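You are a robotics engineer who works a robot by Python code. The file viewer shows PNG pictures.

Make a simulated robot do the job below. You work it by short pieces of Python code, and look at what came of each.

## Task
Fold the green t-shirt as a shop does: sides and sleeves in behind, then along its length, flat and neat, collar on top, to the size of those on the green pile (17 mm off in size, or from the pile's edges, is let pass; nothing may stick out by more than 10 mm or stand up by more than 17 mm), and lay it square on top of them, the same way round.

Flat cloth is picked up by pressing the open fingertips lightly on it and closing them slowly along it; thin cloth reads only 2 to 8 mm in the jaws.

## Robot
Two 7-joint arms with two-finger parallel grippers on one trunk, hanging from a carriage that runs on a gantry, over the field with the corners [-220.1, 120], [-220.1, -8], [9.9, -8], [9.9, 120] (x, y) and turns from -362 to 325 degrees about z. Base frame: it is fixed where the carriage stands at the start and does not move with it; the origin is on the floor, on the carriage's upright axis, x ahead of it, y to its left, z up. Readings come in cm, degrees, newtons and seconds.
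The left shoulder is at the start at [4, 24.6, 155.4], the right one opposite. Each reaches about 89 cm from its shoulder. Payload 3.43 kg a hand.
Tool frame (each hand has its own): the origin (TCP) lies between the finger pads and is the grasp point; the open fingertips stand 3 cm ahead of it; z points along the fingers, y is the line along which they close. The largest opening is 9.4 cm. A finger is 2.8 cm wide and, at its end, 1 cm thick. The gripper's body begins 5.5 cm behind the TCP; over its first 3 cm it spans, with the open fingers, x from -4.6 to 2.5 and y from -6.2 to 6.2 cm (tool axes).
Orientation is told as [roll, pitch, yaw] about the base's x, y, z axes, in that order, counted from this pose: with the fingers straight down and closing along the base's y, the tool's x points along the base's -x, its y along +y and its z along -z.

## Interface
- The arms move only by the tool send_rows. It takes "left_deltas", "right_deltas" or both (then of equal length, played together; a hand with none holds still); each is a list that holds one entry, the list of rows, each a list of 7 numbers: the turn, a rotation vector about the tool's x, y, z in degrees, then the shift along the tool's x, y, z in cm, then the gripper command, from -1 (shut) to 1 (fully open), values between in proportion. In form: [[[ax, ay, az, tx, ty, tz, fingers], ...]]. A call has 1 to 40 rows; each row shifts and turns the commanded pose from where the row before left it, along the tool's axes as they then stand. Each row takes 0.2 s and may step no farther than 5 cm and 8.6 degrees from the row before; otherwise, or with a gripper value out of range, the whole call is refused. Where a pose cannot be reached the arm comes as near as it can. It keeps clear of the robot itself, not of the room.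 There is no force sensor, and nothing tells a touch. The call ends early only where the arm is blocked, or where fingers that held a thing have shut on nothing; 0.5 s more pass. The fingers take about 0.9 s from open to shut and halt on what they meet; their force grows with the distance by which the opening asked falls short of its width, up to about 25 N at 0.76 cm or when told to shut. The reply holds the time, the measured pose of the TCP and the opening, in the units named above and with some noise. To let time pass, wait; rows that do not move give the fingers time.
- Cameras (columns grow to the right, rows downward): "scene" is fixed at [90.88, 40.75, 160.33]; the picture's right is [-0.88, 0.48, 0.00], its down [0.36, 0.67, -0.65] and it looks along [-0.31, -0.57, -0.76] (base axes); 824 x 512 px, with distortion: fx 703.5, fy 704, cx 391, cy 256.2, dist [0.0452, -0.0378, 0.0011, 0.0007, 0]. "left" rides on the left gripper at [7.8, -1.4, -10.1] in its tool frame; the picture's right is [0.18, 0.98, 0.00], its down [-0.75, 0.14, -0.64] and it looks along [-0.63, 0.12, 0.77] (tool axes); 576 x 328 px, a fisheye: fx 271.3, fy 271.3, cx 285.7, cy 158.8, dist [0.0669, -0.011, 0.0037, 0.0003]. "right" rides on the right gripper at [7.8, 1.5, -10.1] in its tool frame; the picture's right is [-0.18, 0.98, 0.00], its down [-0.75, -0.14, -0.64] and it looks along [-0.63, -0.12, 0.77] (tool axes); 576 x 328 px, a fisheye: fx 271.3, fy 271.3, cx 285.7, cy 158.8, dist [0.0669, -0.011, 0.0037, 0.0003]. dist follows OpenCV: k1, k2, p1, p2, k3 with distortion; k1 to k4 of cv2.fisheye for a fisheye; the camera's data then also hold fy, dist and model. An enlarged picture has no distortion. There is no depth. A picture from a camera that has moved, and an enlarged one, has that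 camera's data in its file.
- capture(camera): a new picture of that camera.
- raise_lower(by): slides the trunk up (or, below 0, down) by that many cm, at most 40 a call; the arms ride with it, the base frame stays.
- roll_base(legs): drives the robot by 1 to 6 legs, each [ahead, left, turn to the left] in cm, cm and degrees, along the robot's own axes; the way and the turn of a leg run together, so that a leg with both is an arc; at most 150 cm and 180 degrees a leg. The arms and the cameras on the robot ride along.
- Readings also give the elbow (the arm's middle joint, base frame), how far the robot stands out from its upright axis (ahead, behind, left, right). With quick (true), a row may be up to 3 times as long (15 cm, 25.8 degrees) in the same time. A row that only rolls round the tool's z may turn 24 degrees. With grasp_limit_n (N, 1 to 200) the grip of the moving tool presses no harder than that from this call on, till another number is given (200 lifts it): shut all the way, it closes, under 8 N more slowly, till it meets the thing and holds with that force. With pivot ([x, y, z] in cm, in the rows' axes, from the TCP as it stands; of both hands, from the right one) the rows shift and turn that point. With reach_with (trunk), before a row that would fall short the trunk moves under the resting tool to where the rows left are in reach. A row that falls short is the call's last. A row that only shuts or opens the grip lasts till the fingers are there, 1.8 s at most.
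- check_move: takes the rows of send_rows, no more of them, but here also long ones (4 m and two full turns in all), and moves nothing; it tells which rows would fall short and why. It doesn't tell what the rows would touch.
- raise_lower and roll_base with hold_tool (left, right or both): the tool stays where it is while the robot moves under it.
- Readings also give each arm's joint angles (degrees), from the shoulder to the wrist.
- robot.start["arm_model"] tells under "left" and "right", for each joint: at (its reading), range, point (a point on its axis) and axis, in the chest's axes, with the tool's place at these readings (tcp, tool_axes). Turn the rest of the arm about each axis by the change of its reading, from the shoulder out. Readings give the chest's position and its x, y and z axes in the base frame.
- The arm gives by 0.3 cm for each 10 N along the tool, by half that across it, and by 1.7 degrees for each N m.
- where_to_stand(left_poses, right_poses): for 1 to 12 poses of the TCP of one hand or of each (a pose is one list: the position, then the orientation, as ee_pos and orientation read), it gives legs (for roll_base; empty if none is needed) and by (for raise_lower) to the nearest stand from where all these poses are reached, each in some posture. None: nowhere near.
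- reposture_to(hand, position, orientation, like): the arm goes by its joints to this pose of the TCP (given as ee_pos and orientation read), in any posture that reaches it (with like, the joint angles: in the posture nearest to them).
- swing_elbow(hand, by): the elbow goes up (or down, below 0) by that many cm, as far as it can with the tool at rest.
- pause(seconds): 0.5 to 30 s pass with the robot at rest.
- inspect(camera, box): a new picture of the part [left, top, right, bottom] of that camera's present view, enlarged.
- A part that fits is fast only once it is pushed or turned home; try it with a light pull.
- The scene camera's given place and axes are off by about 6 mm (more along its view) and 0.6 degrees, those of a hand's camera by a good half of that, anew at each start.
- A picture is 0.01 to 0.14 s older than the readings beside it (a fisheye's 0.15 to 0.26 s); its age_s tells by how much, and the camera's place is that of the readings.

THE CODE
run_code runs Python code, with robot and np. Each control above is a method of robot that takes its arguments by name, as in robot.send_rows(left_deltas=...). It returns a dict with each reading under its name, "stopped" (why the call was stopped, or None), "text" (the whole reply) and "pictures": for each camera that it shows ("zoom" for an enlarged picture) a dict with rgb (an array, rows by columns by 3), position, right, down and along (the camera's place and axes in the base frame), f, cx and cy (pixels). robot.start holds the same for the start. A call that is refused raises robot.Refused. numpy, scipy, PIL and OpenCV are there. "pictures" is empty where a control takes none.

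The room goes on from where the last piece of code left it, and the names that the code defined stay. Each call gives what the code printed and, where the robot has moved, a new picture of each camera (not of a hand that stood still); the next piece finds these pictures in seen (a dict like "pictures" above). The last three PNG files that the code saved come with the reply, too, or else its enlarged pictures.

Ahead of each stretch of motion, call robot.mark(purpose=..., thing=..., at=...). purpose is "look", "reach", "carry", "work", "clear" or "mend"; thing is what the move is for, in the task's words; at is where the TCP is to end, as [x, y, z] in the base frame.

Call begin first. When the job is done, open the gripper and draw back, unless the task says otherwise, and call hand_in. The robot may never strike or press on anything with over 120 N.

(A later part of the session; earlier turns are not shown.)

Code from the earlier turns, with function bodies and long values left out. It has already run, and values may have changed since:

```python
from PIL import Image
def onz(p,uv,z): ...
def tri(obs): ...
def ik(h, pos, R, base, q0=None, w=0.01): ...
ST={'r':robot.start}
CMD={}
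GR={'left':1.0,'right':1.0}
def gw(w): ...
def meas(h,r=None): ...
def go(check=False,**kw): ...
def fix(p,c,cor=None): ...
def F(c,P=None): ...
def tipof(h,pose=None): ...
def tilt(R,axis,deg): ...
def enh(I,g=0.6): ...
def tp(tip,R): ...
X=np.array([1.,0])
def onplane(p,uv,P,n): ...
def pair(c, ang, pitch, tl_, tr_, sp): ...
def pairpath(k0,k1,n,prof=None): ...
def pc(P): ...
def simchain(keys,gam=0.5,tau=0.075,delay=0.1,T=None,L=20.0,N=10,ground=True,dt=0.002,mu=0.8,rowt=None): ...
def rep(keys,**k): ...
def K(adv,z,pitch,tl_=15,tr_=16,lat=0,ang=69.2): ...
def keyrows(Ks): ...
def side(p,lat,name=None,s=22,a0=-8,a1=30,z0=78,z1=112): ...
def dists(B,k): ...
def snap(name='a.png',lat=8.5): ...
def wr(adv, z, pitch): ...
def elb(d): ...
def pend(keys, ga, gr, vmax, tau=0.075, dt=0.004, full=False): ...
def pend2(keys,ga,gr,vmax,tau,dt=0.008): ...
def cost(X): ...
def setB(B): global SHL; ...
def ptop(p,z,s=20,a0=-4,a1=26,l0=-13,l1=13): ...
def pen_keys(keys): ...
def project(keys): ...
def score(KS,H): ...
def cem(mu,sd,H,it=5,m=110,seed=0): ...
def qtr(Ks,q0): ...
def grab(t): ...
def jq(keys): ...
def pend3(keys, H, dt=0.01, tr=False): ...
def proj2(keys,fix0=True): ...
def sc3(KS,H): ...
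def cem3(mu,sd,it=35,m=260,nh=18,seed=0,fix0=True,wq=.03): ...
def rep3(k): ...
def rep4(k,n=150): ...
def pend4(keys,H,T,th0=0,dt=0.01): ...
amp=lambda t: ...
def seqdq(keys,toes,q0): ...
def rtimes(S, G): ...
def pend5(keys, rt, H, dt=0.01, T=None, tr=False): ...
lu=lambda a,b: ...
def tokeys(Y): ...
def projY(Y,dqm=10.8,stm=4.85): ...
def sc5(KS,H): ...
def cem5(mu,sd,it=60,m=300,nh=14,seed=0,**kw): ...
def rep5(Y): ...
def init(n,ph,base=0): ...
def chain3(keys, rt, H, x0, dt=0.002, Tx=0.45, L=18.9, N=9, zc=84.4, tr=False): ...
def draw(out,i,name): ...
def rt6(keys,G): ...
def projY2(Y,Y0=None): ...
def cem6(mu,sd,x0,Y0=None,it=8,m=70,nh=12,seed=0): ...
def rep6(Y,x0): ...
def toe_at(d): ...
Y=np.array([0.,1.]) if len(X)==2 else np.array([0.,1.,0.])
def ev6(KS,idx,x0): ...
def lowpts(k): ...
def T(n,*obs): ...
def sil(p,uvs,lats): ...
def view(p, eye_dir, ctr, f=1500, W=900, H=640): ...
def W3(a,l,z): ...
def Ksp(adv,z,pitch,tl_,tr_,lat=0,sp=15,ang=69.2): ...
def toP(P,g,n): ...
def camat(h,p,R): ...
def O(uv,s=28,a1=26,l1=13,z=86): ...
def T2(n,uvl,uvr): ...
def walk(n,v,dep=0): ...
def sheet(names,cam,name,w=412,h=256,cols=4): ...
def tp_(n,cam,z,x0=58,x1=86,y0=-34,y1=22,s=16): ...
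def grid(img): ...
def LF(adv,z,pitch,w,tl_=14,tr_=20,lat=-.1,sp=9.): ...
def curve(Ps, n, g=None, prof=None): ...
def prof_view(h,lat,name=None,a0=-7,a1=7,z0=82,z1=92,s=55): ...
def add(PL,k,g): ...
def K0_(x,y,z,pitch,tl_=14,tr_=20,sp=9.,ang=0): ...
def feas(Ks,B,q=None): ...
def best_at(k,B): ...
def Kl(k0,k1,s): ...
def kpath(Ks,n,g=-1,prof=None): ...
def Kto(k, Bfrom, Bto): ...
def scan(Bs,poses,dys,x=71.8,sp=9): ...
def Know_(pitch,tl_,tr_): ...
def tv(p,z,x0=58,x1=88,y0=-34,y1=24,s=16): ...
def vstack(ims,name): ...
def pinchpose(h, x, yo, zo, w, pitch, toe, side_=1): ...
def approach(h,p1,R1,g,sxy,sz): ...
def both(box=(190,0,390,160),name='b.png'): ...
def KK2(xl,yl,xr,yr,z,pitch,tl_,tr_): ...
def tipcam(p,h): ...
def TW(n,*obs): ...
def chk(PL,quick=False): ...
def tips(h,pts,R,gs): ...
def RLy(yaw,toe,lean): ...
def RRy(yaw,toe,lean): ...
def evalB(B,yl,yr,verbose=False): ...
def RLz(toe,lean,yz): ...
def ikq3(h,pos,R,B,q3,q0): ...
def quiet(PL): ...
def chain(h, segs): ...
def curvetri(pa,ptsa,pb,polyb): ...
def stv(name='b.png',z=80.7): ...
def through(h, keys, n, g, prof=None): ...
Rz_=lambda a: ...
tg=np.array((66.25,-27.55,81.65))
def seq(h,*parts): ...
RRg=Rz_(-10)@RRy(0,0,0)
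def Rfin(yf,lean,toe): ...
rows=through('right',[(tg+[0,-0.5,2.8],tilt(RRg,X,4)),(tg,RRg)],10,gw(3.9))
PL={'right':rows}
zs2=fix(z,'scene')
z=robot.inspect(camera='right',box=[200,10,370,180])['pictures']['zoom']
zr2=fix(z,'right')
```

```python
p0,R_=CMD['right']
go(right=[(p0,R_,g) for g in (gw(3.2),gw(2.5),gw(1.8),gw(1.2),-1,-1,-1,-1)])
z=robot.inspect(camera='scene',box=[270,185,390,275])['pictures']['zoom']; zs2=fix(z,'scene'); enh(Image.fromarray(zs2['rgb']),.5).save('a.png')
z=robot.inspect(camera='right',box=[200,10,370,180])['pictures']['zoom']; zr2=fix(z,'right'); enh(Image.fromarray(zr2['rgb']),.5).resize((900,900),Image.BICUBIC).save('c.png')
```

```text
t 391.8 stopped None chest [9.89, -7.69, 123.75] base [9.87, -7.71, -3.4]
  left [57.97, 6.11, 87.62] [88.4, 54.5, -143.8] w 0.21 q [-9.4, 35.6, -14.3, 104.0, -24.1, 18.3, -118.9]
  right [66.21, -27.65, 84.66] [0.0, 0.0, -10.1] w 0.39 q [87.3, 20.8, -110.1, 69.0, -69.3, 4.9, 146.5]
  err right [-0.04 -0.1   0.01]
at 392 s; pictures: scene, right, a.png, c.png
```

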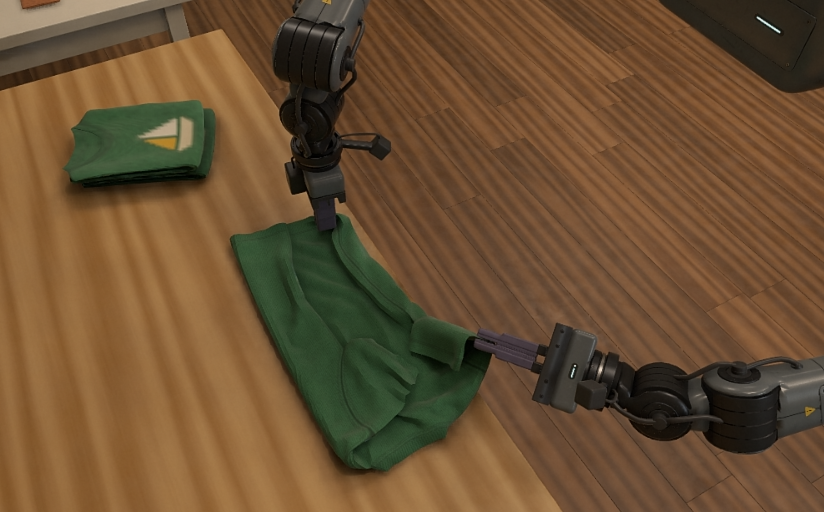

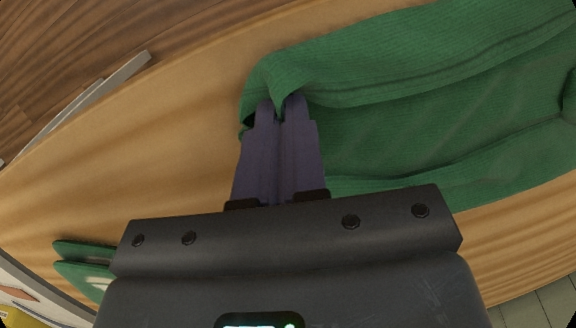

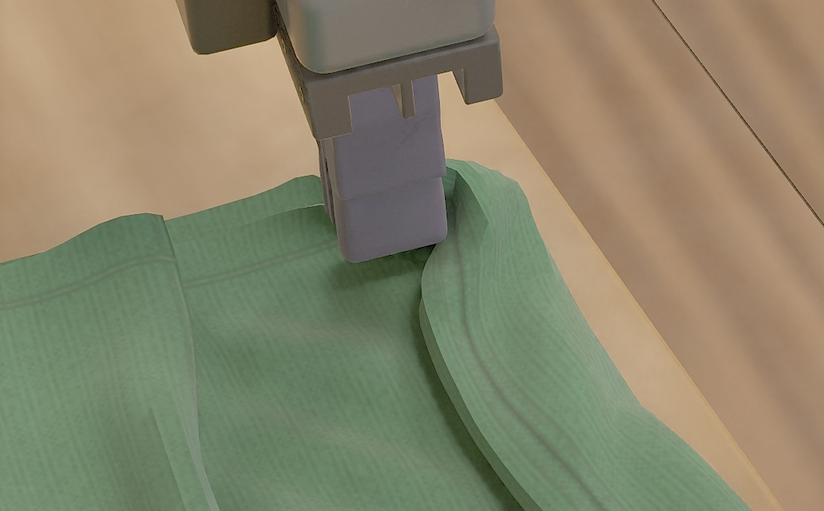

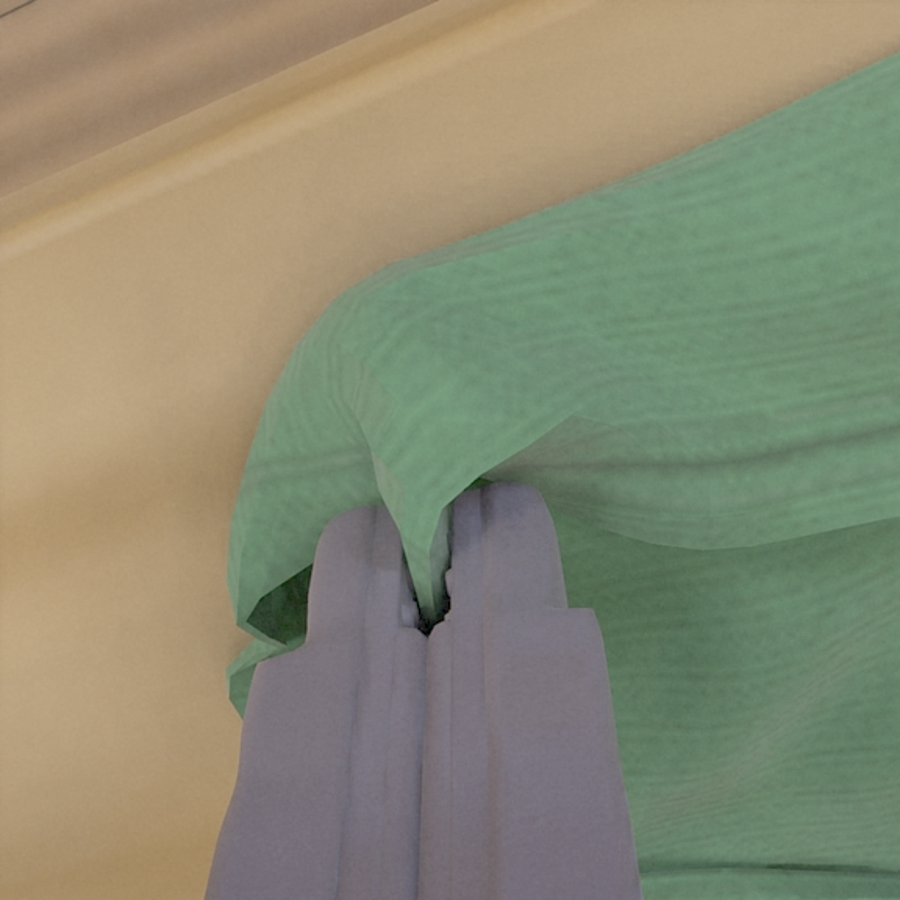

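```python
for h in ('left','right'): print(h,'cmd tip',tipof(h).round(2),'meas tip',tipof(h,meas(h)).round(2),GR[h],ST['r'][h+'_grip_width'])
def low(P):
    p,R=P[:2]; pts=np.array([[x,y,z] for x in(-4.6,2.5) for y in(-6.2,6.2) for z in(-5.5,-8.5)]); W=p+pts@R.T; return W[W[:,2].argmin()].round(1)
def RLs(rot,lean=58): return tilt(RLz(0,lean,20),Y,rot)
for rot,lean,z_ in ((-30,58,87),(-30,45,83),(-25,40,82.5),(-15,50,82.5)):
    print(rot,lean,z_,low(tp((76.4,4.2,z_),RLs(rot,lean))))
rowsL=through('left',[((63.5,4.0,90.4),RLs(-58)),((69.5,4.2,90.2),RLs(-48,54)),((74.0,4.2,87.0),RLs(-35,48))],15,-1)
rowsR=through('right',[((66.4,-28.8,84.6),Rfin(-30,14,-6)),((68.6,-30.5,85.3),Rfin(-58,24,-10)),((71.0,-31.0,84.0),Rfin(-75,25,-10))],15,-1)
PL={'left':rowsL,'right':rowsR}
print([low(P)[2] for P in rowsL]); chk(PL)
```

```text
left cmd tip [59.8  3.8 87.6] meas tip [59.8   3.73 87.57] -1 0.21
right cmd tip [ 66.25 -27.55  81.65] meas tip [ 66.21 -27.65  81.66] -1 0.39
-30 58 87 [69.9 12.5 82.4]
-30 45 83 [68.8 12.4 80.5]
-25 40 82.5 [68.2 12.2 81.5]
-15 50 82.5 [68.6 12.5 81.1]
[np.float64(80.7), np.float64(81.4), np.float64(82.4), np.float64(83.2), np.float64(83.8), np.float64(84.1), np.float64(84.3), np.float64(84.4), np.float64(84.3), np.float64(84.2), np.float64(84.0), np.float64(83.8), np.float64(83.6), np.float64(83.4), np.float64(83.4)]
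every row is in reach {'left': (1.5, 3.3), 'right': (0.8, 6.7)}
at 392 s; pictures: scene
```

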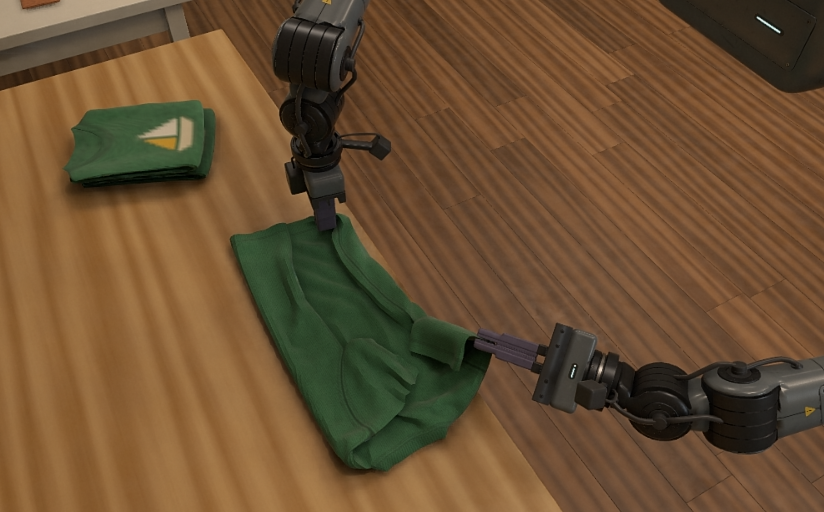

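```python
robot.mark(purpose='work',thing='green t-shirt (near side and sleeve in)',at=list(rowsL[-1][0]))
go(**PL)
z=robot.inspect(camera='scene',box=[215,195,495,475])['pictures']['zoom']; zs2=fix(z,'scene'); enh(Image.fromarray(zs2['rgb']),.5).resize((1236,767),Image.BICUBIC).save('a.png')
zs=stv()
```

```text
t 395.4 stopped None chest [9.89, -7.68, 123.7] base [9.87, -7.71, -3.4]
  left [72.25, 6.24, 88.18] [61.6, 32.9, -155.9] w 0.21 q [20.2, 32.0, -20.1, 87.7, -42.2, -7.0, -92.1]
  right [70.54, -32.41, 86.62] [16.7, 21.6, -73.8] w 0.36 q [52.8, 27.1, -34.5, 57.8, -83.4, -23.5, 172.3]
  err left [ 0.03 -0.05 -0.03]
  err right [ 0.06 -0.16 -0.06]
at 396 s; pictures: scene, right, left, a.png, b.png
```

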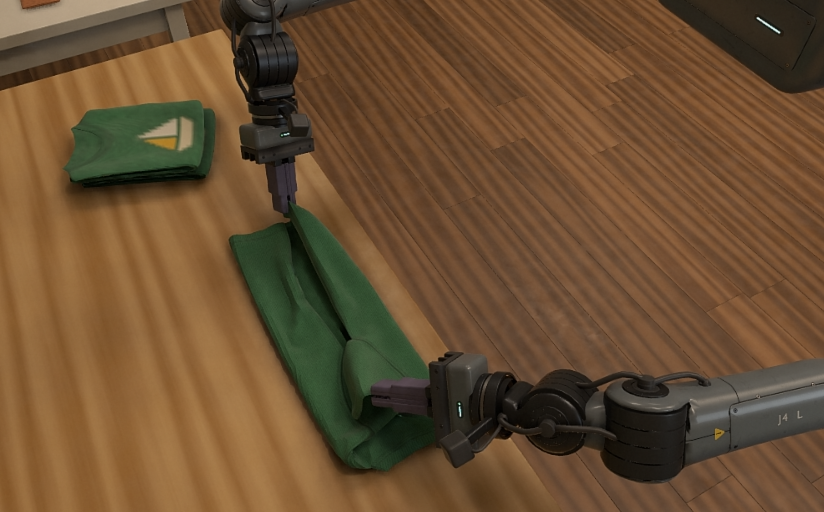

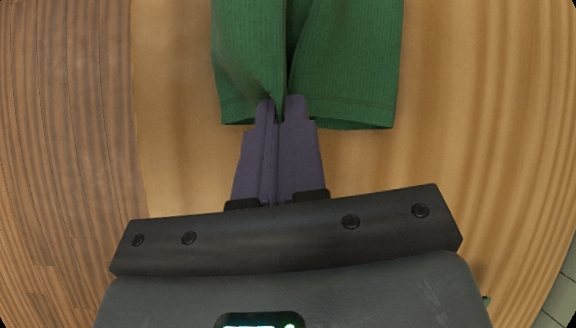

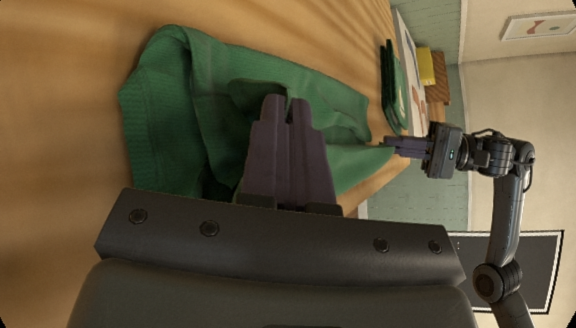

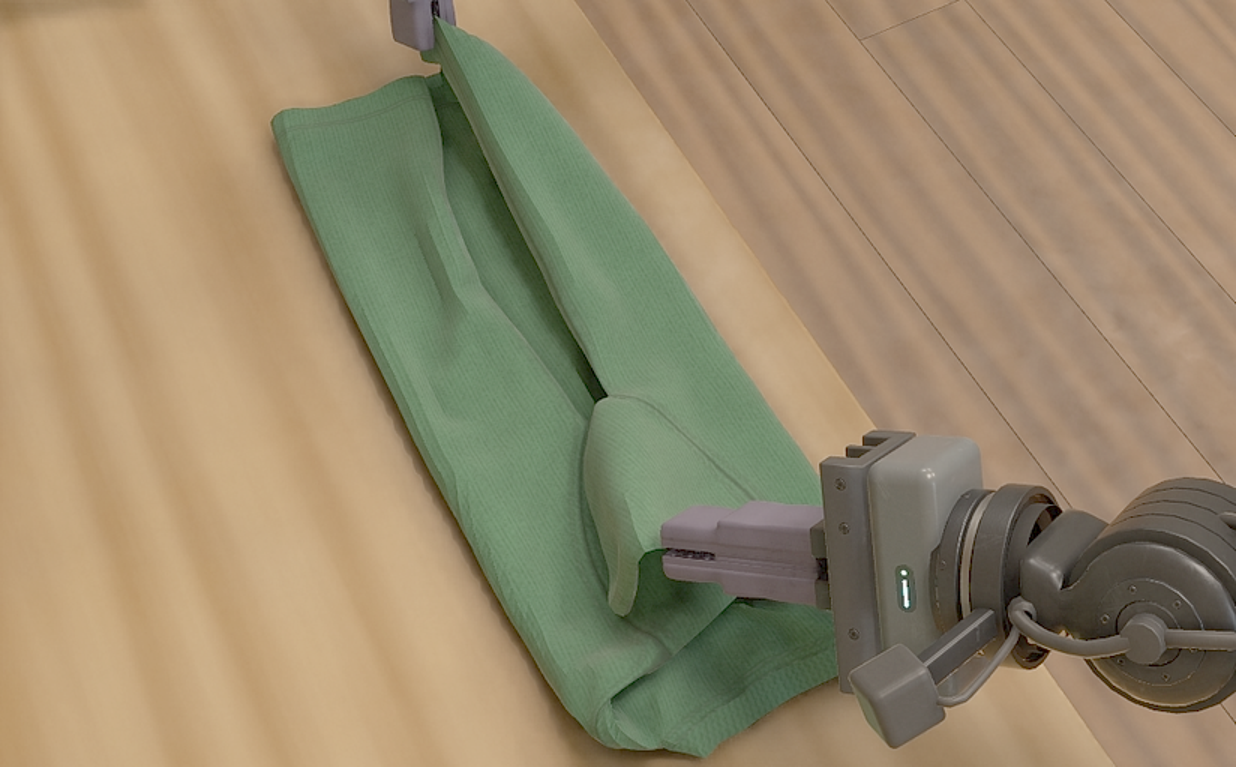

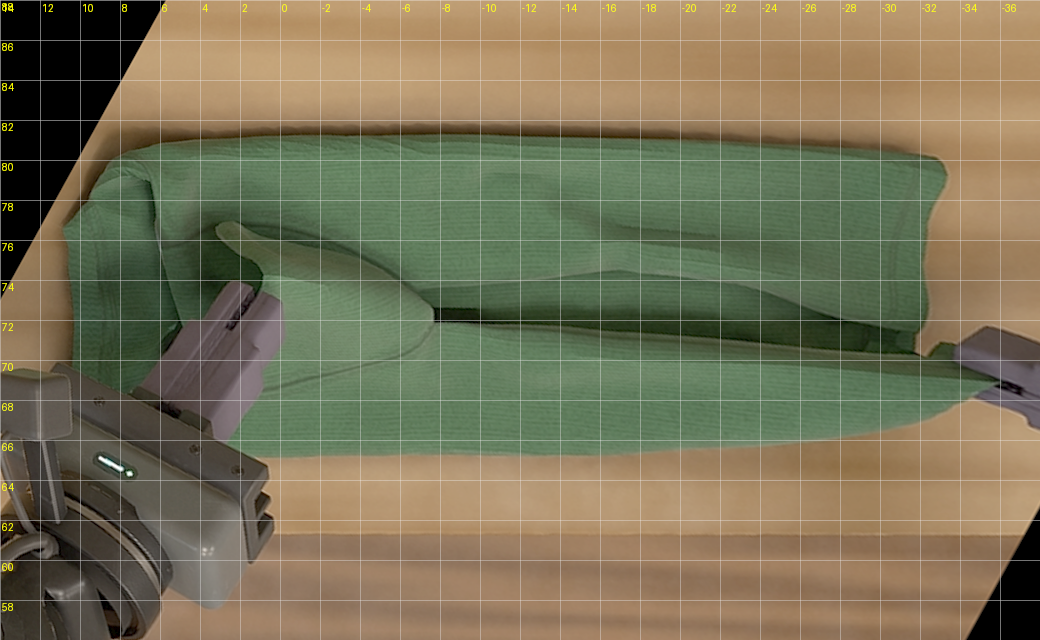

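```python
pr=F('right'); tv(pr,80.9,58,86,-36,-14,30).save('b.png')
z=robot.inspect(camera='left',box=[100,10,330,230])['pictures']['zoom']; zl=fix(z,'left'); enh(Image.fromarray(zl['rgb']),.45).resize((1152,1102),Image.BICUBIC).save('a.png')
print(zs2['rgb'].shape, zl['rgb'].shape)
```

```text
(511, 824, 3) (576, 576, 3)
at 396 s; pictures: b.png, a.png
```

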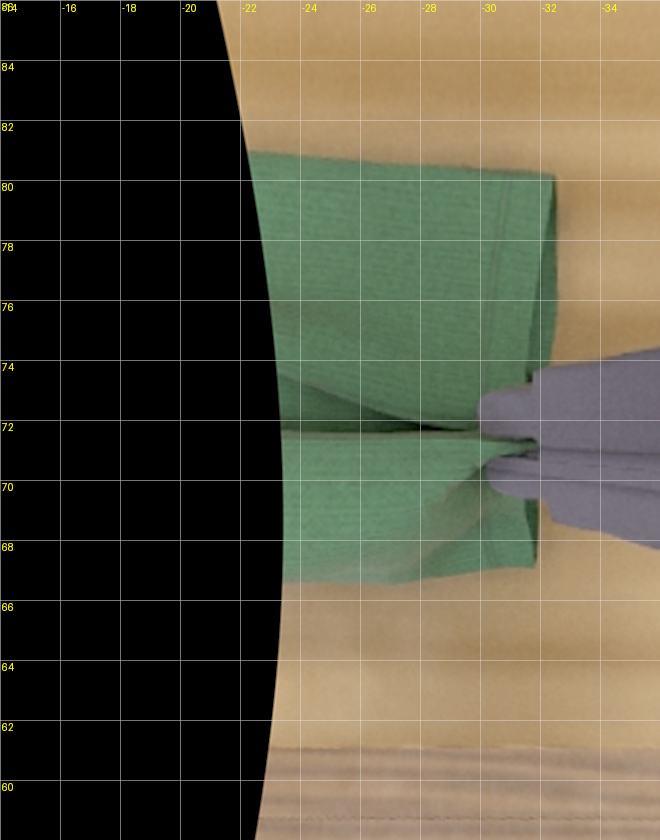

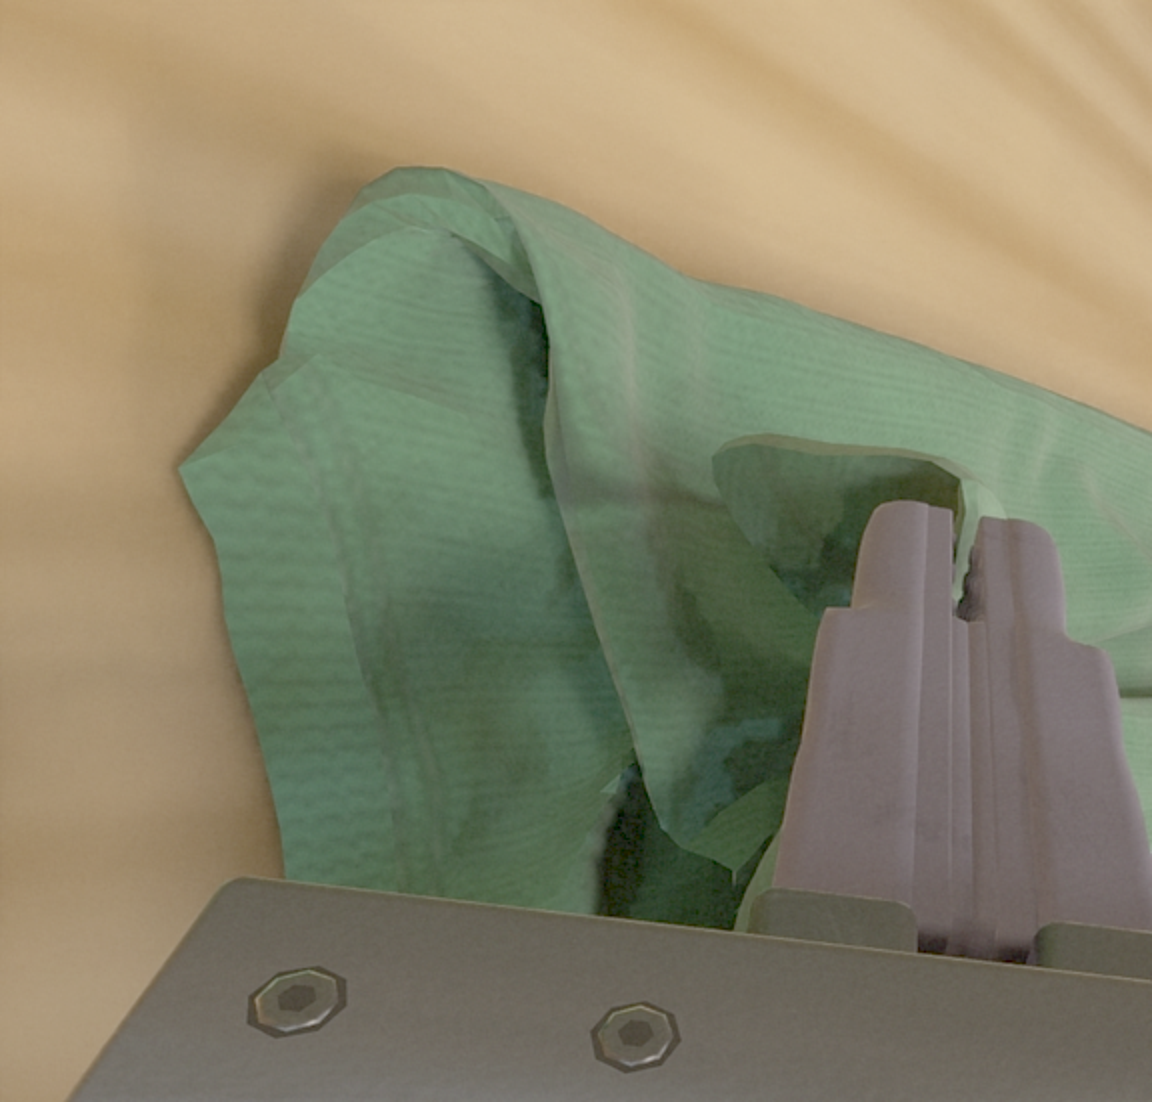

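```python
kz=np.array([.5,576/1102])
print('cuff',tri([(zl,np.array((715,460))*kz),(zs2,np.array((620,612))/1.5)]))
print('far shoulder',tri([(zl,np.array((520,225))*kz),(zs2,np.array((612,705))/1.5)]))
print('far neck',tri([(zl,np.array((180,468))*kz),(zs2,np.array((705,757))/1.5)]))
rowsL=through('left',[((76.4,4.3,85.4),RLs(-30,45)),((76.7,4.3,84.0),RLs(-22,44)),((76.2,4.3,82.7),RLs(-12,44))],9,-1)
rowsR=through('right',[((72.4,-31.1,83.0),Rfin(-73,25,-10)),((72.6,-31.1,81.9),Rfin(-72,24,-10))],9,-1)
PL={'left':rowsL,'right':rowsR}
print([low(P)[2] for P in rowsL]); chk(PL)
```

```text
cuff (array([76.91,  3.78, 82.54]), [0.12, 0.12])
far shoulder (array([79.33,  7.77, 83.39]), [0.21, 0.21])
far neck (array([76.38, 10.51, 79.91]), [0.08, 0.08])
[np.float64(83.3), np.float64(83.2), np.float64(83.0), np.float64(82.9), np.float64(82.8), np.float64(82.7), np.float64(82.8), np.float64(82.8), np.float64(82.8)]
every row is in reach {'left': (1.0, 4.8), 'right': (0.4, 0.6)}
at 396 s; pictures: scene
```

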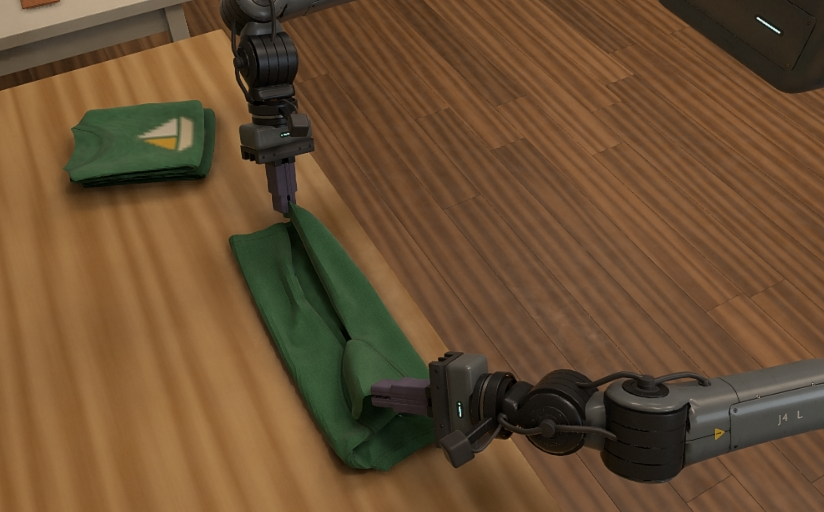

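```python
rowsL=through('left',[((76.0,4.3,86.2),RLs(-46,38)),((76.8,4.3,84.4),RLs(-38,36)),((76.3,4.3,82.7),RLs(-14,40))],11,-1)
rowsR=through('right',[((72.4,-31.1,83.0),Rfin(-73,25,-10)),((72.6,-31.1,81.9),Rfin(-72,24,-10))],11,-1)
PL={'left':rowsL,'right':rowsR}
lo=[low(P)[2] for P in rowsL]; print(lo)
robot.mark(purpose='work',thing='green t-shirt (near side and sleeve in)',at=list(rowsL[-1][0]))
if min(lo)>81.3 and chk(PL):
    go(**PL)
    z=robot.inspect(camera='scene',box=[215,195,495,475])['pictures']['zoom']; zs2=fix(z,'scene'); enh(Image.fromarray(zs2['rgb']),.5).resize((1236,767),Image.BICUBIC).save('a.png')
    zs=stv()
```

```text
[np.float64(83.3), np.float64(83.1), np.float64(82.8), np.float64(82.6), np.float64(82.3), np.float64(82.2), np.float64(82.2), np.float64(82.5), np.float64(82.9), np.float64(83.1), np.float64(83.3)]
every row is in reach {'left': (0.8, 6.4), 'right': (0.3, 0.4)}
t 398.2 stopped None chest [9.88, -7.68, 123.7] base [9.87, -7.71, -3.4]
  left [75.11, 6.09, 84.75] [44.8, 13.0, -159.4] w 0.21 q [36.8, 25.8, -23.9, 68.7, -61.8, -19.8, -77.4]
  right [72.05, -32.38, 84.67] [17.0, 20.0, -71.4] w 0.36 q [55.4, 24.5, -37.5, 49.5, -79.7, -23.2, 164.5]
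  err left [ 0.01 -0.02 -0.02]
  err right [-0.03 -0.08  0.07]
at 398 s; pictures: scene, right, left, a.png, b.png
```

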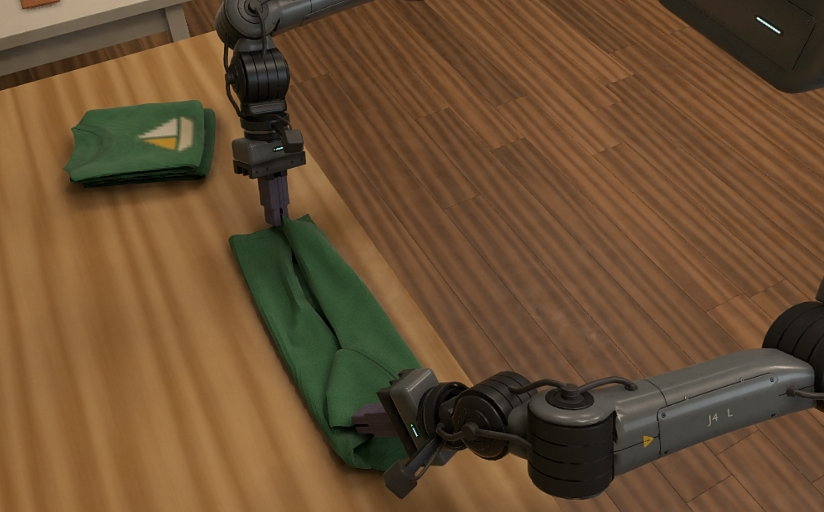

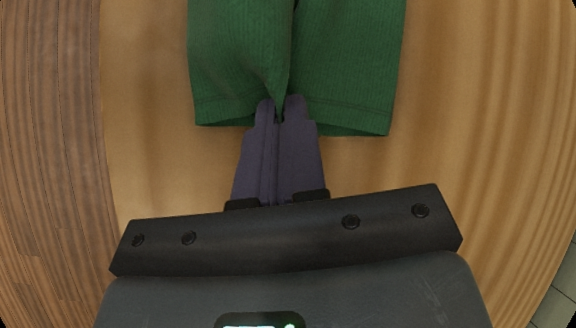

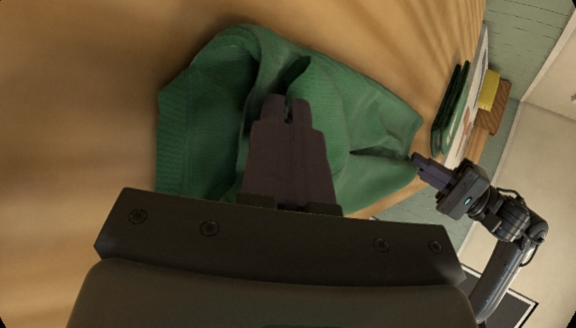

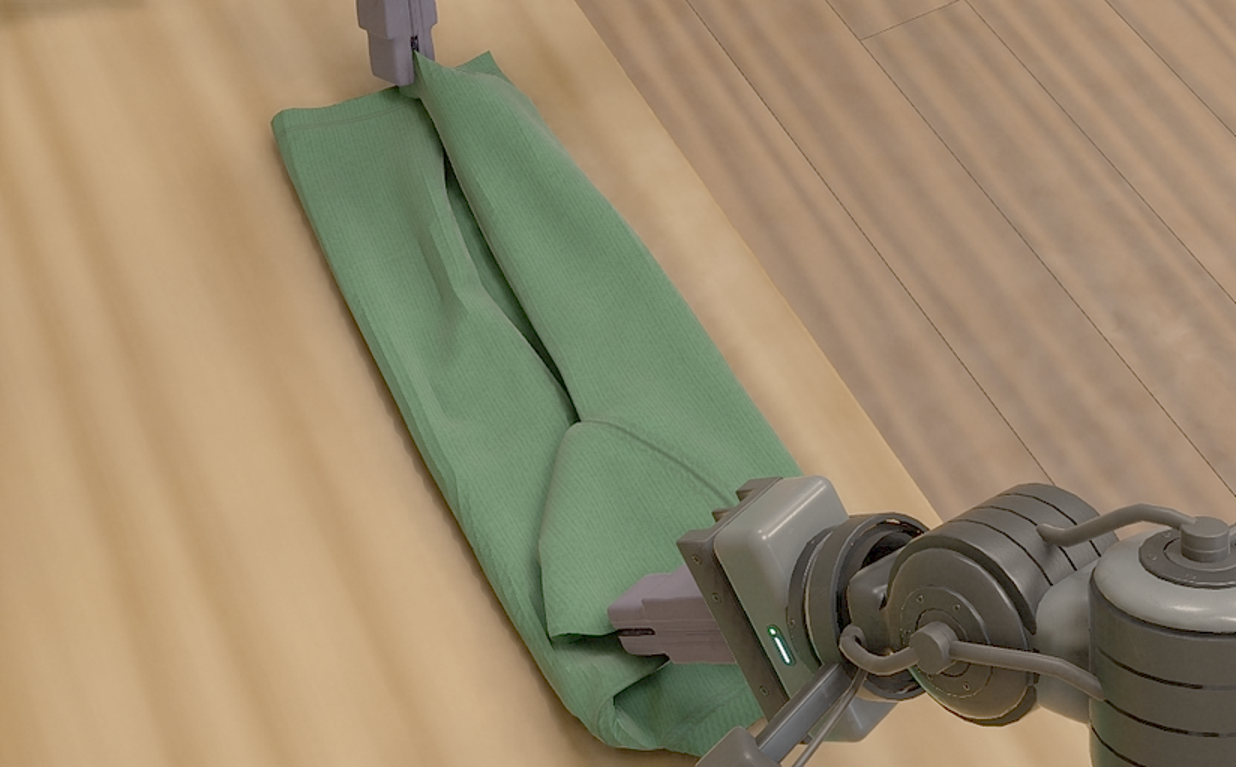

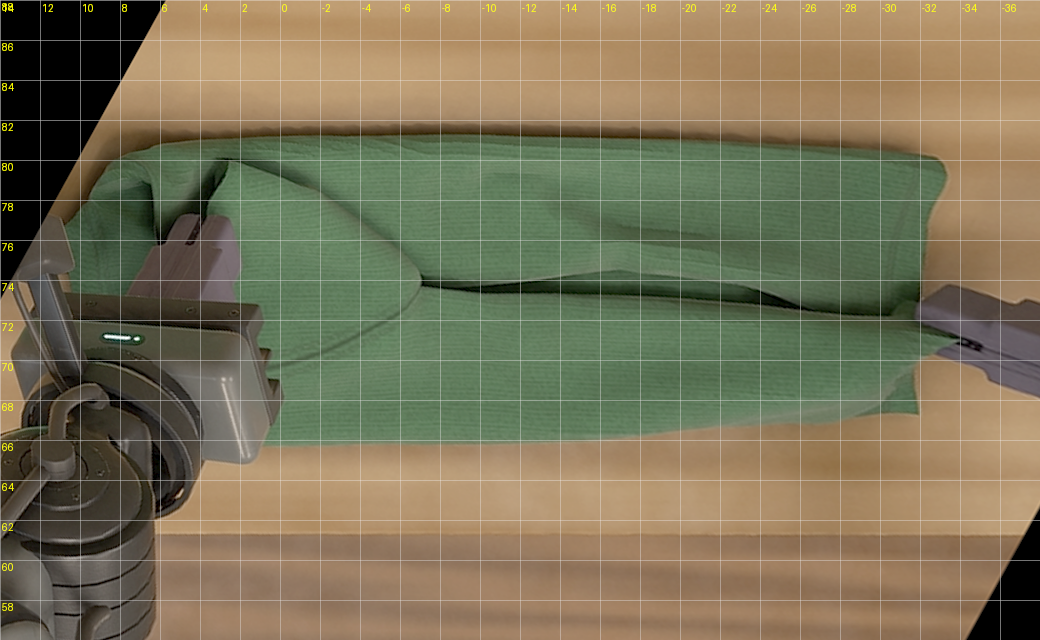

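```python
tL,RL_=tipof('left'),CMD['left'][1]; tR,RR2=tipof('right'),CMD['right'][1]
RHp=RRy(0,0,12)
rowsL=seq('left',lambda:[tp(tL+[0,0,dz],RL_)+(gw(1.6),) for dz in (-.1,-.1,0,0)],
    lambda:through('left',[((75.6,6.4,84.2),RL_),((74.5,10,88.5),RLs(-14,40)),((73,15,93),RLs(-14,36))],15,gw(2.4)))
rowsR=seq('right',lambda:[tp(tR+[0,0,dz],RR2)+(gw(2.0),) for dz in (-.1,-.1,-.1,-.1)],
    lambda:through('right',[((74.8,-31.2,82.0),RR2),((75.3,-32.2,84.5),Rfin(-58,22,-8)),((73.2,-32.2,86.2),RHp)],15,gw(3.8)))
PL={'left':rowsL,'right':rowsR}
robot.mark(purpose='clear',thing='green t-shirt',at=list(rowsR[-1][0]))
if chk(PL):
    go(**PL)
    z=robot.inspect(camera='scene',box=[215,195,495,475])['pictures']['zoom']; zs2=fix(z,'scene'); enh(Image.fromarray(zs2['rgb']),.5).resize((1236,767),Image.BICUBIC).save('a.png')
    zs=stv()
    zr,zl=both((170,0,430,200),'c.png')
```

```text
every row is in reach {'left': (1.2, 0.8), 'right': (1.1, 8.2)}
t 402.5 stopped None chest [9.89, -7.69, 123.71] base [9.87, -7.71, -3.4]
  left [71.87, 16.59, 95.14] [40.8, 12.9, -159.4] w 2.43 q [42.1, 45.7, -27.1, 85.0, -72.8, -10.0, -58.4]
  right [73.13, -32.93, 89.18] [12.1, 0.3, -0.2] w 3.78 q [79.1, 16.2, -77.0, 30.4, -84.1, -1.7, 99.3]
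  err left [ 0.04 -0.07 -0.07]
  err right [-0.07 -0.11  0.05]
at 403 s; pictures: scene, right, left, a.png, b.png, c.png
```

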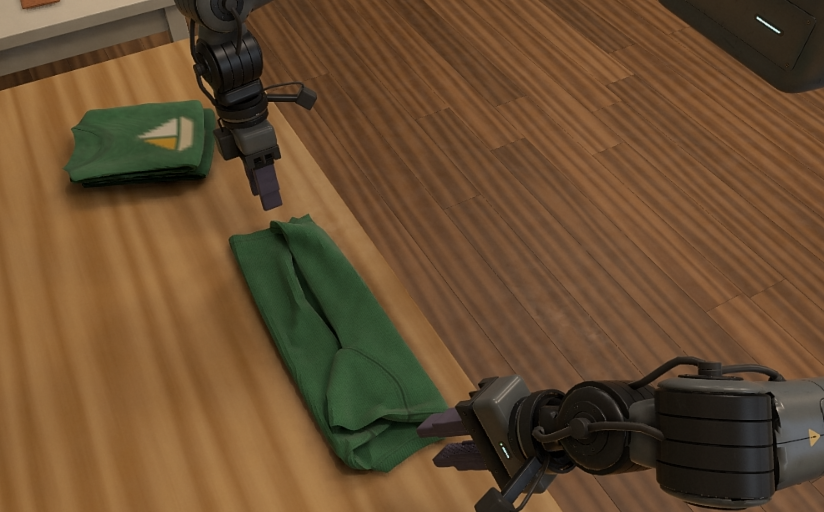

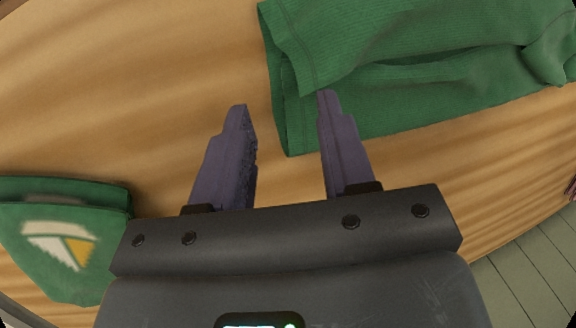

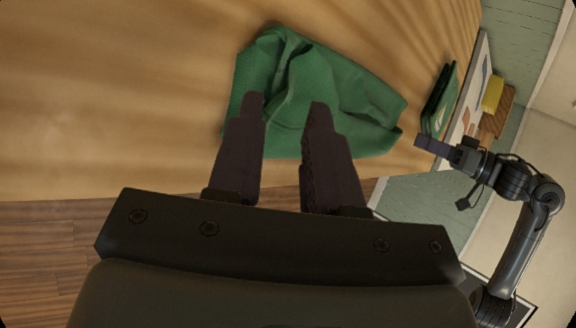

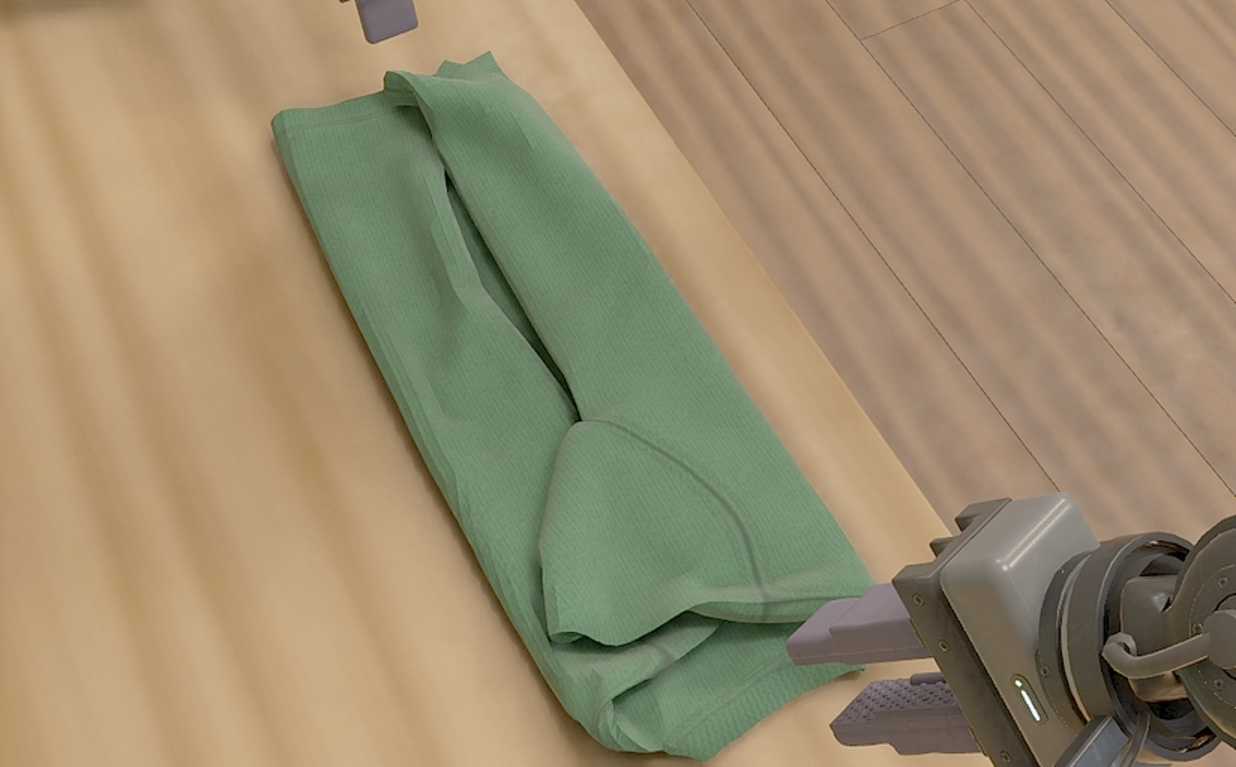

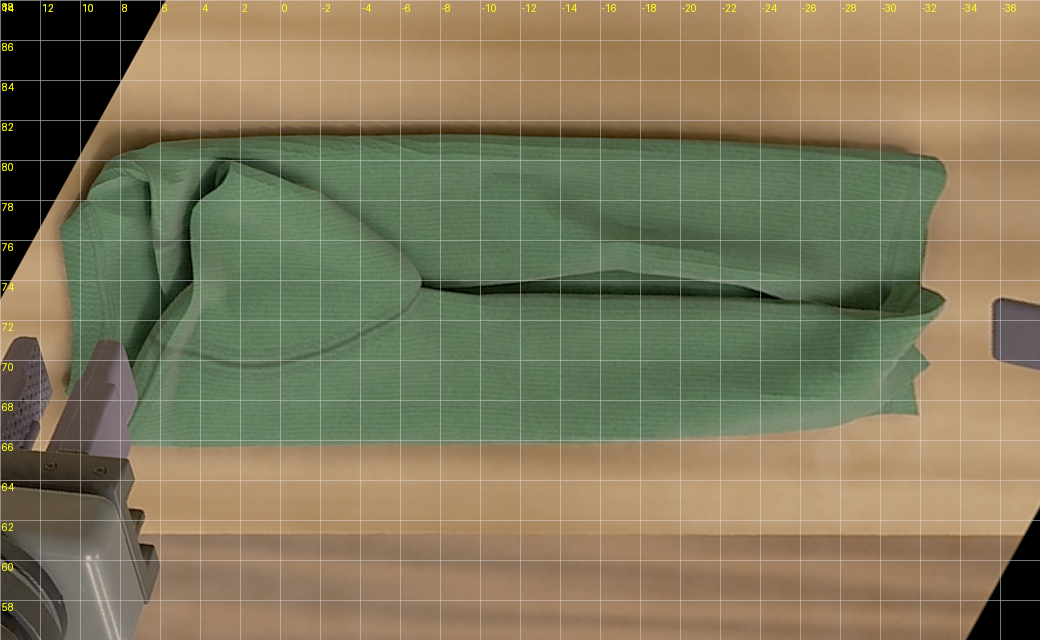

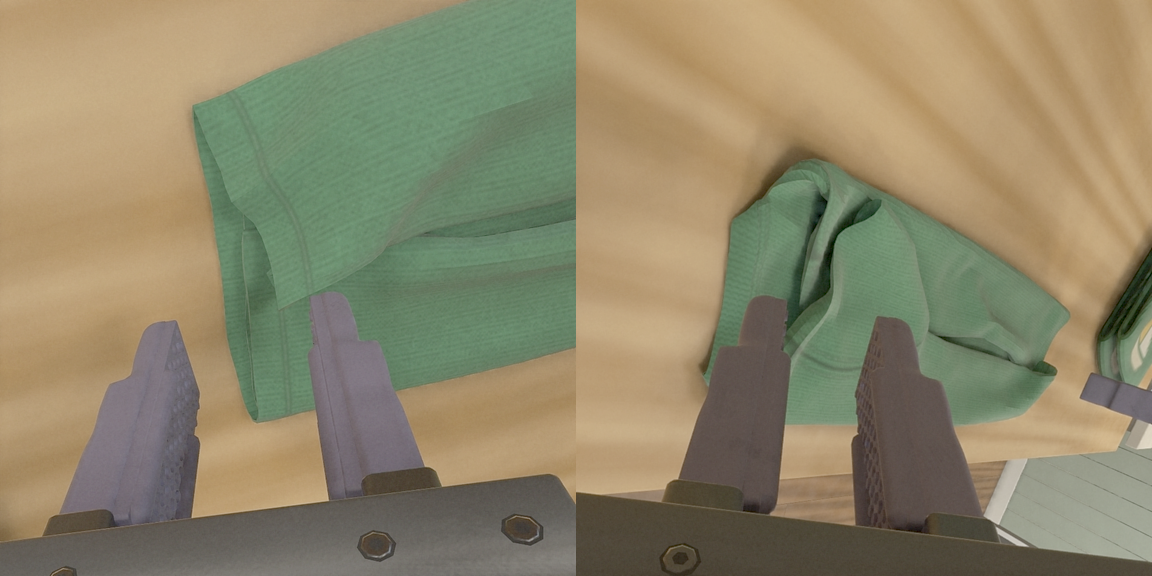

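```python
z=robot.inspect(camera='scene',box=[225,195,335,275])['pictures']['zoom']; zs3=fix(z,'scene'); enh(Image.fromarray(zs3['rgb']),.5).save('a.png')
z=robot.inspect(camera='right',box=[235,0,385,165])['pictures']['zoom']; zr2=fix(z,'right'); enh(Image.fromarray(zr2['rgb']),.5).resize((1152,1152),Image.BICUBIC).save('c.png')
z=robot.inspect(camera='left',box=[330,80,420,165])['pictures']['zoom']; zl2=fix(z,'left'); enh(Image.fromarray(zl2['rgb']),.45).resize((864,864),Image.BICUBIC).save('b.png')
```

```text
at 403 s; pictures: a.png, c.png, b.png
```

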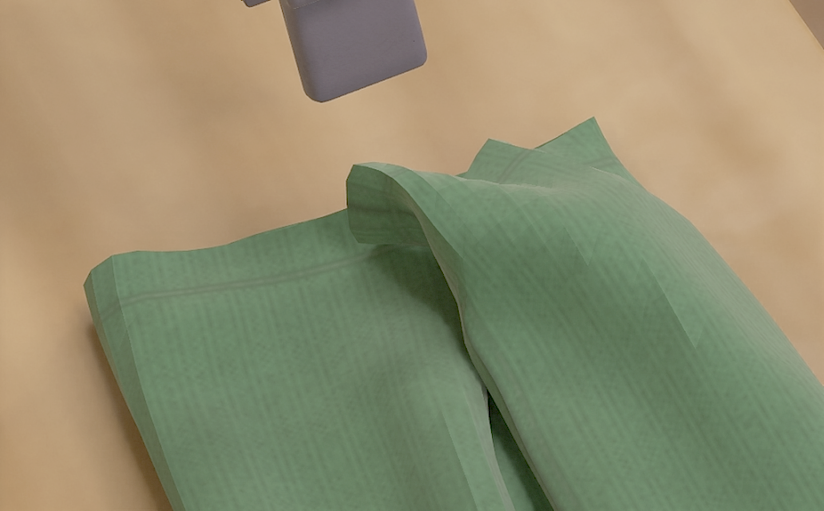

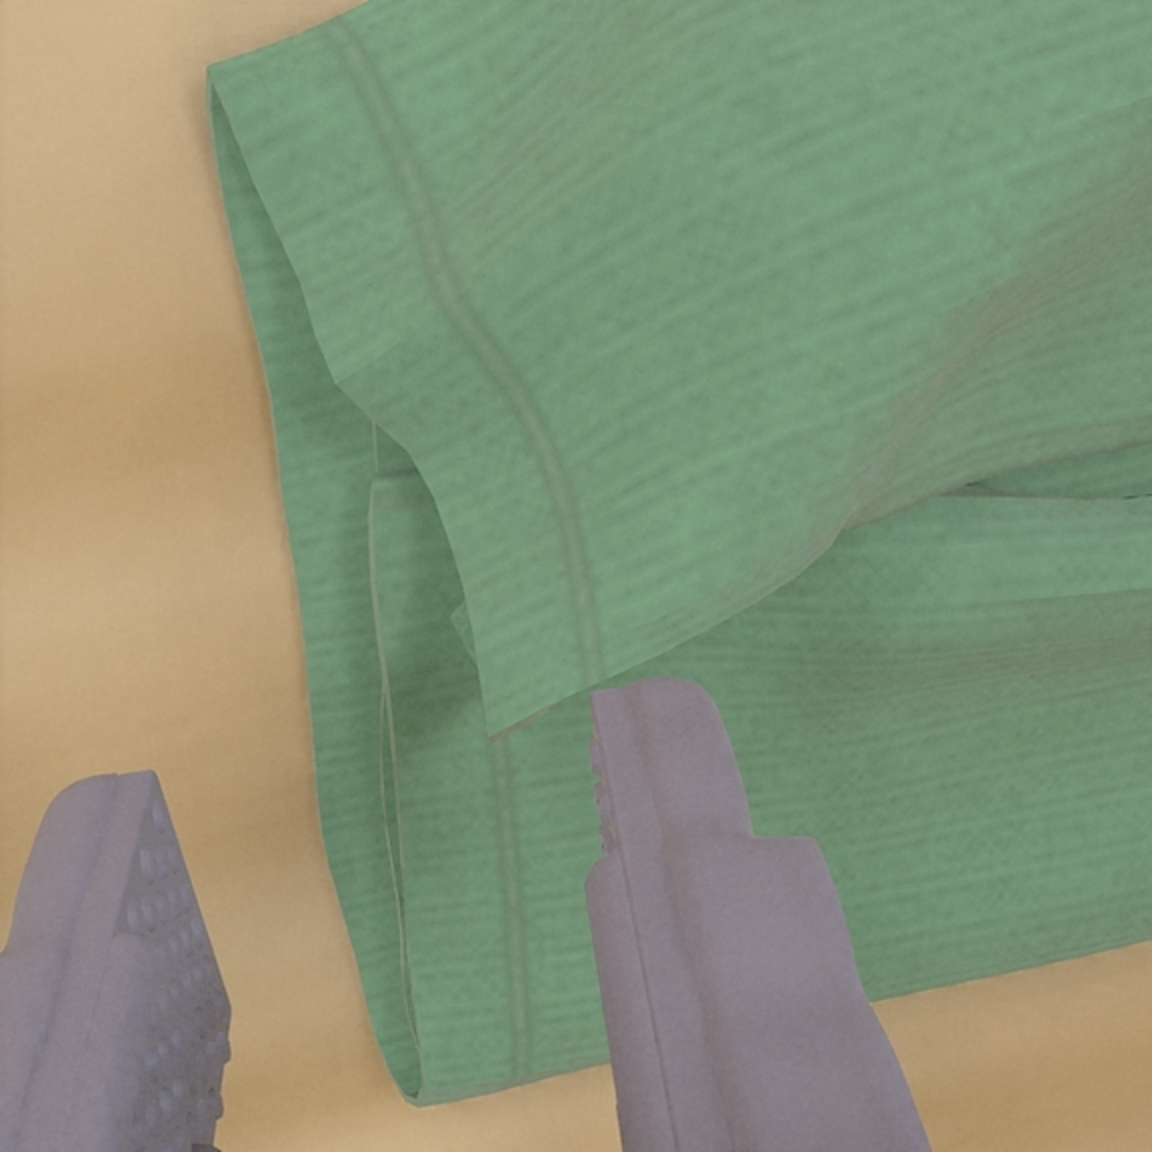

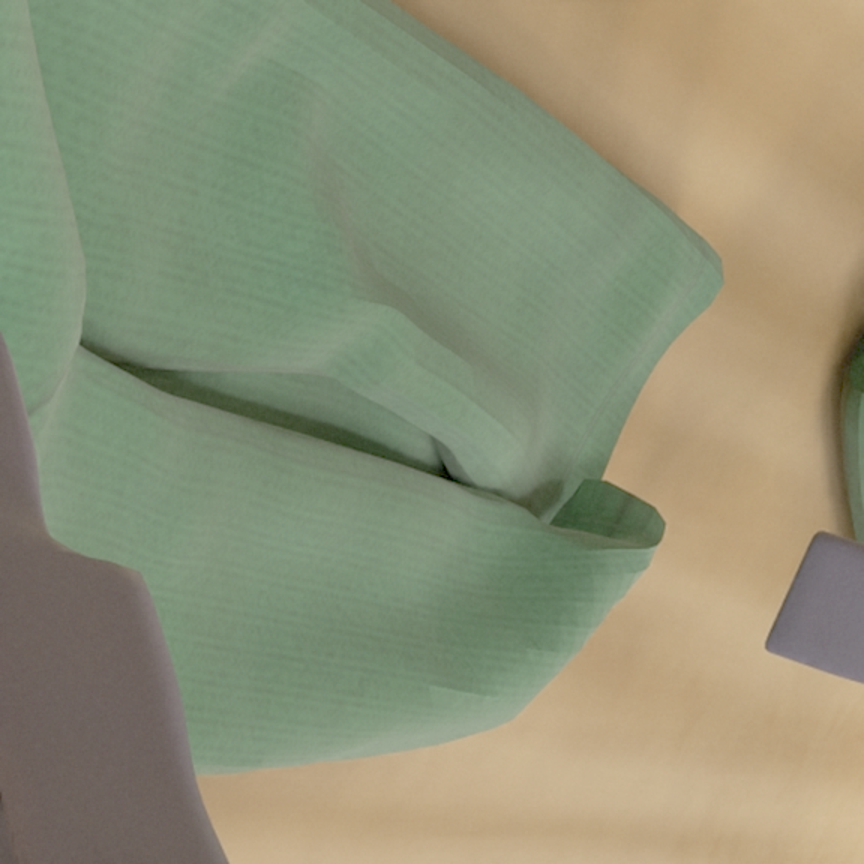

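```python
print('front',onz(zr2,np.array([(208,70),(270,400),(298,600),(322,840),(410,1100)])/2,80.2).round(2))
print('far flap',onz(zr2,np.array([(375,480),(383,690)])/2,80.7).round(2))
print('near flap top',tri([(zr2,np.array((490,737))/2),(zs3,(353,166))]),tri([(zr2,np.array((337,382))/2),(zs3,(489,139))]))
qR=np.array(ST['r']['right_joint angles'])
for By in (12,16,18,20):
    B=(9.89,By,-3.4,123.7); q=qR
    for tip,R_ in (((73.2,-26+By+7.69,91),RRy(0,-5,0)),((73.2,4,87),RRy(0,-8,-25)),((73.2,7.2,83),RRy(0,-8,-40)),((73.2,10.5,86),RRy(0,-12,-40))):
        s=ik('right',*tp(tip,R_),B,q0=q); q=s[0]; print(By,tip,s)
```

```text
front [[ 67.25 -31.95  80.2 ]
 [ 70.47 -32.12  80.2 ]
 [ 72.8  -32.36  80.2 ]
 [ 76.08 -32.83  80.2 ]
 [ 80.79 -32.54  80.2 ]]
far flap [[ 71.49 -31.19  80.7 ]
 [ 74.01 -31.63  80.7 ]]
near flap top (array([ 73.67, -30.83,  83.3 ]), [0.03, 0.03]) (array([ 70.06, -31.5 ,  81.73]), [0.01, 0.01])
12 (73.2, -6.31, 91) (array([  91.,   14., -100.,   53.,  -79.,    3.,  127.]), 0.0, 0.0)
12 (73.2, 4, 87) (array([  89.,  -22., -133.,   29.,  -79.,   14.,  138.]), 1.21, 2.1)
12 (73.2, 7.2, 83) (array([  86.,  -22., -132.,   37.,  -79.,    0.,  144.]), 5.23, 11.6)
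12 (73.2, 10.5, 86) (array([  90.,  -22., -129.,   42.,  -79.,   -3.,  146.]), 5.38, 12.7)
16 (73.2, -2.3099999999999996, 91) (array([  91.,   14., -100.,   53.,  -79.,    3.,  127.]), 0.0, 0.0)
16 (73.2, 4, 87) (array([  87.,  -22., -138.,   24.,  -79.,   18.,  134.]), 0.0, 0.0)
16 (73.2, 7.2, 83) (array([  85.,  -22., -138.,   35.,  -79.,    5.,  143.]), 3.97, 8.5)
16 (73.2, 10.5, 86) (array([  90.,  -22., -134.,   41.,  -79.,    2.,  146.]), 4.05, 9.4)
18 (73.2, -0.3099999999999996, 91) (array([  91.,   14., -100.,   53.,  -79.,    3.,  127.]), 0.0, 0.0)
18 (73.2, 4, 87) (array([  90.,  -16., -132.,   32.,  -79.,   12.,  135.]), 0.0, 0.0)
18 (73.2, 7.2, 83) (array([  85.,  -22., -140.,   33.,  -79.,    7.,  142.]), 3.35, 7.0)
18 (73.2, 10.5, 86) (array([  90.,  -22., -137.,   41.,  -79.,    4.,  145.]), 3.39, 7.7)
20 (73.2, 1.6900000000000004, 91) (array([  91.,   14., -100.,   53.,  -79.,    3.,  127.]), 0.0, 0.0)
20 (73.2, 4, 87) (array([  91.,  -11., -128.,   37.,  -79.,    8.,  136.]), 0.0, 0.0)
20 (73.2, 7.2, 83) (array([  84.,  -22., -143.,   32.,  -79.,    8.,  141.]), 2.74, 5.6)
20 (73.2, 10.5, 86) (array([  90.,  -22., -139.,   40.,  -79.,    5.,  145.]), 2.73, 6.2)
at 403 s; pictures: none, as the robot has not moved
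```

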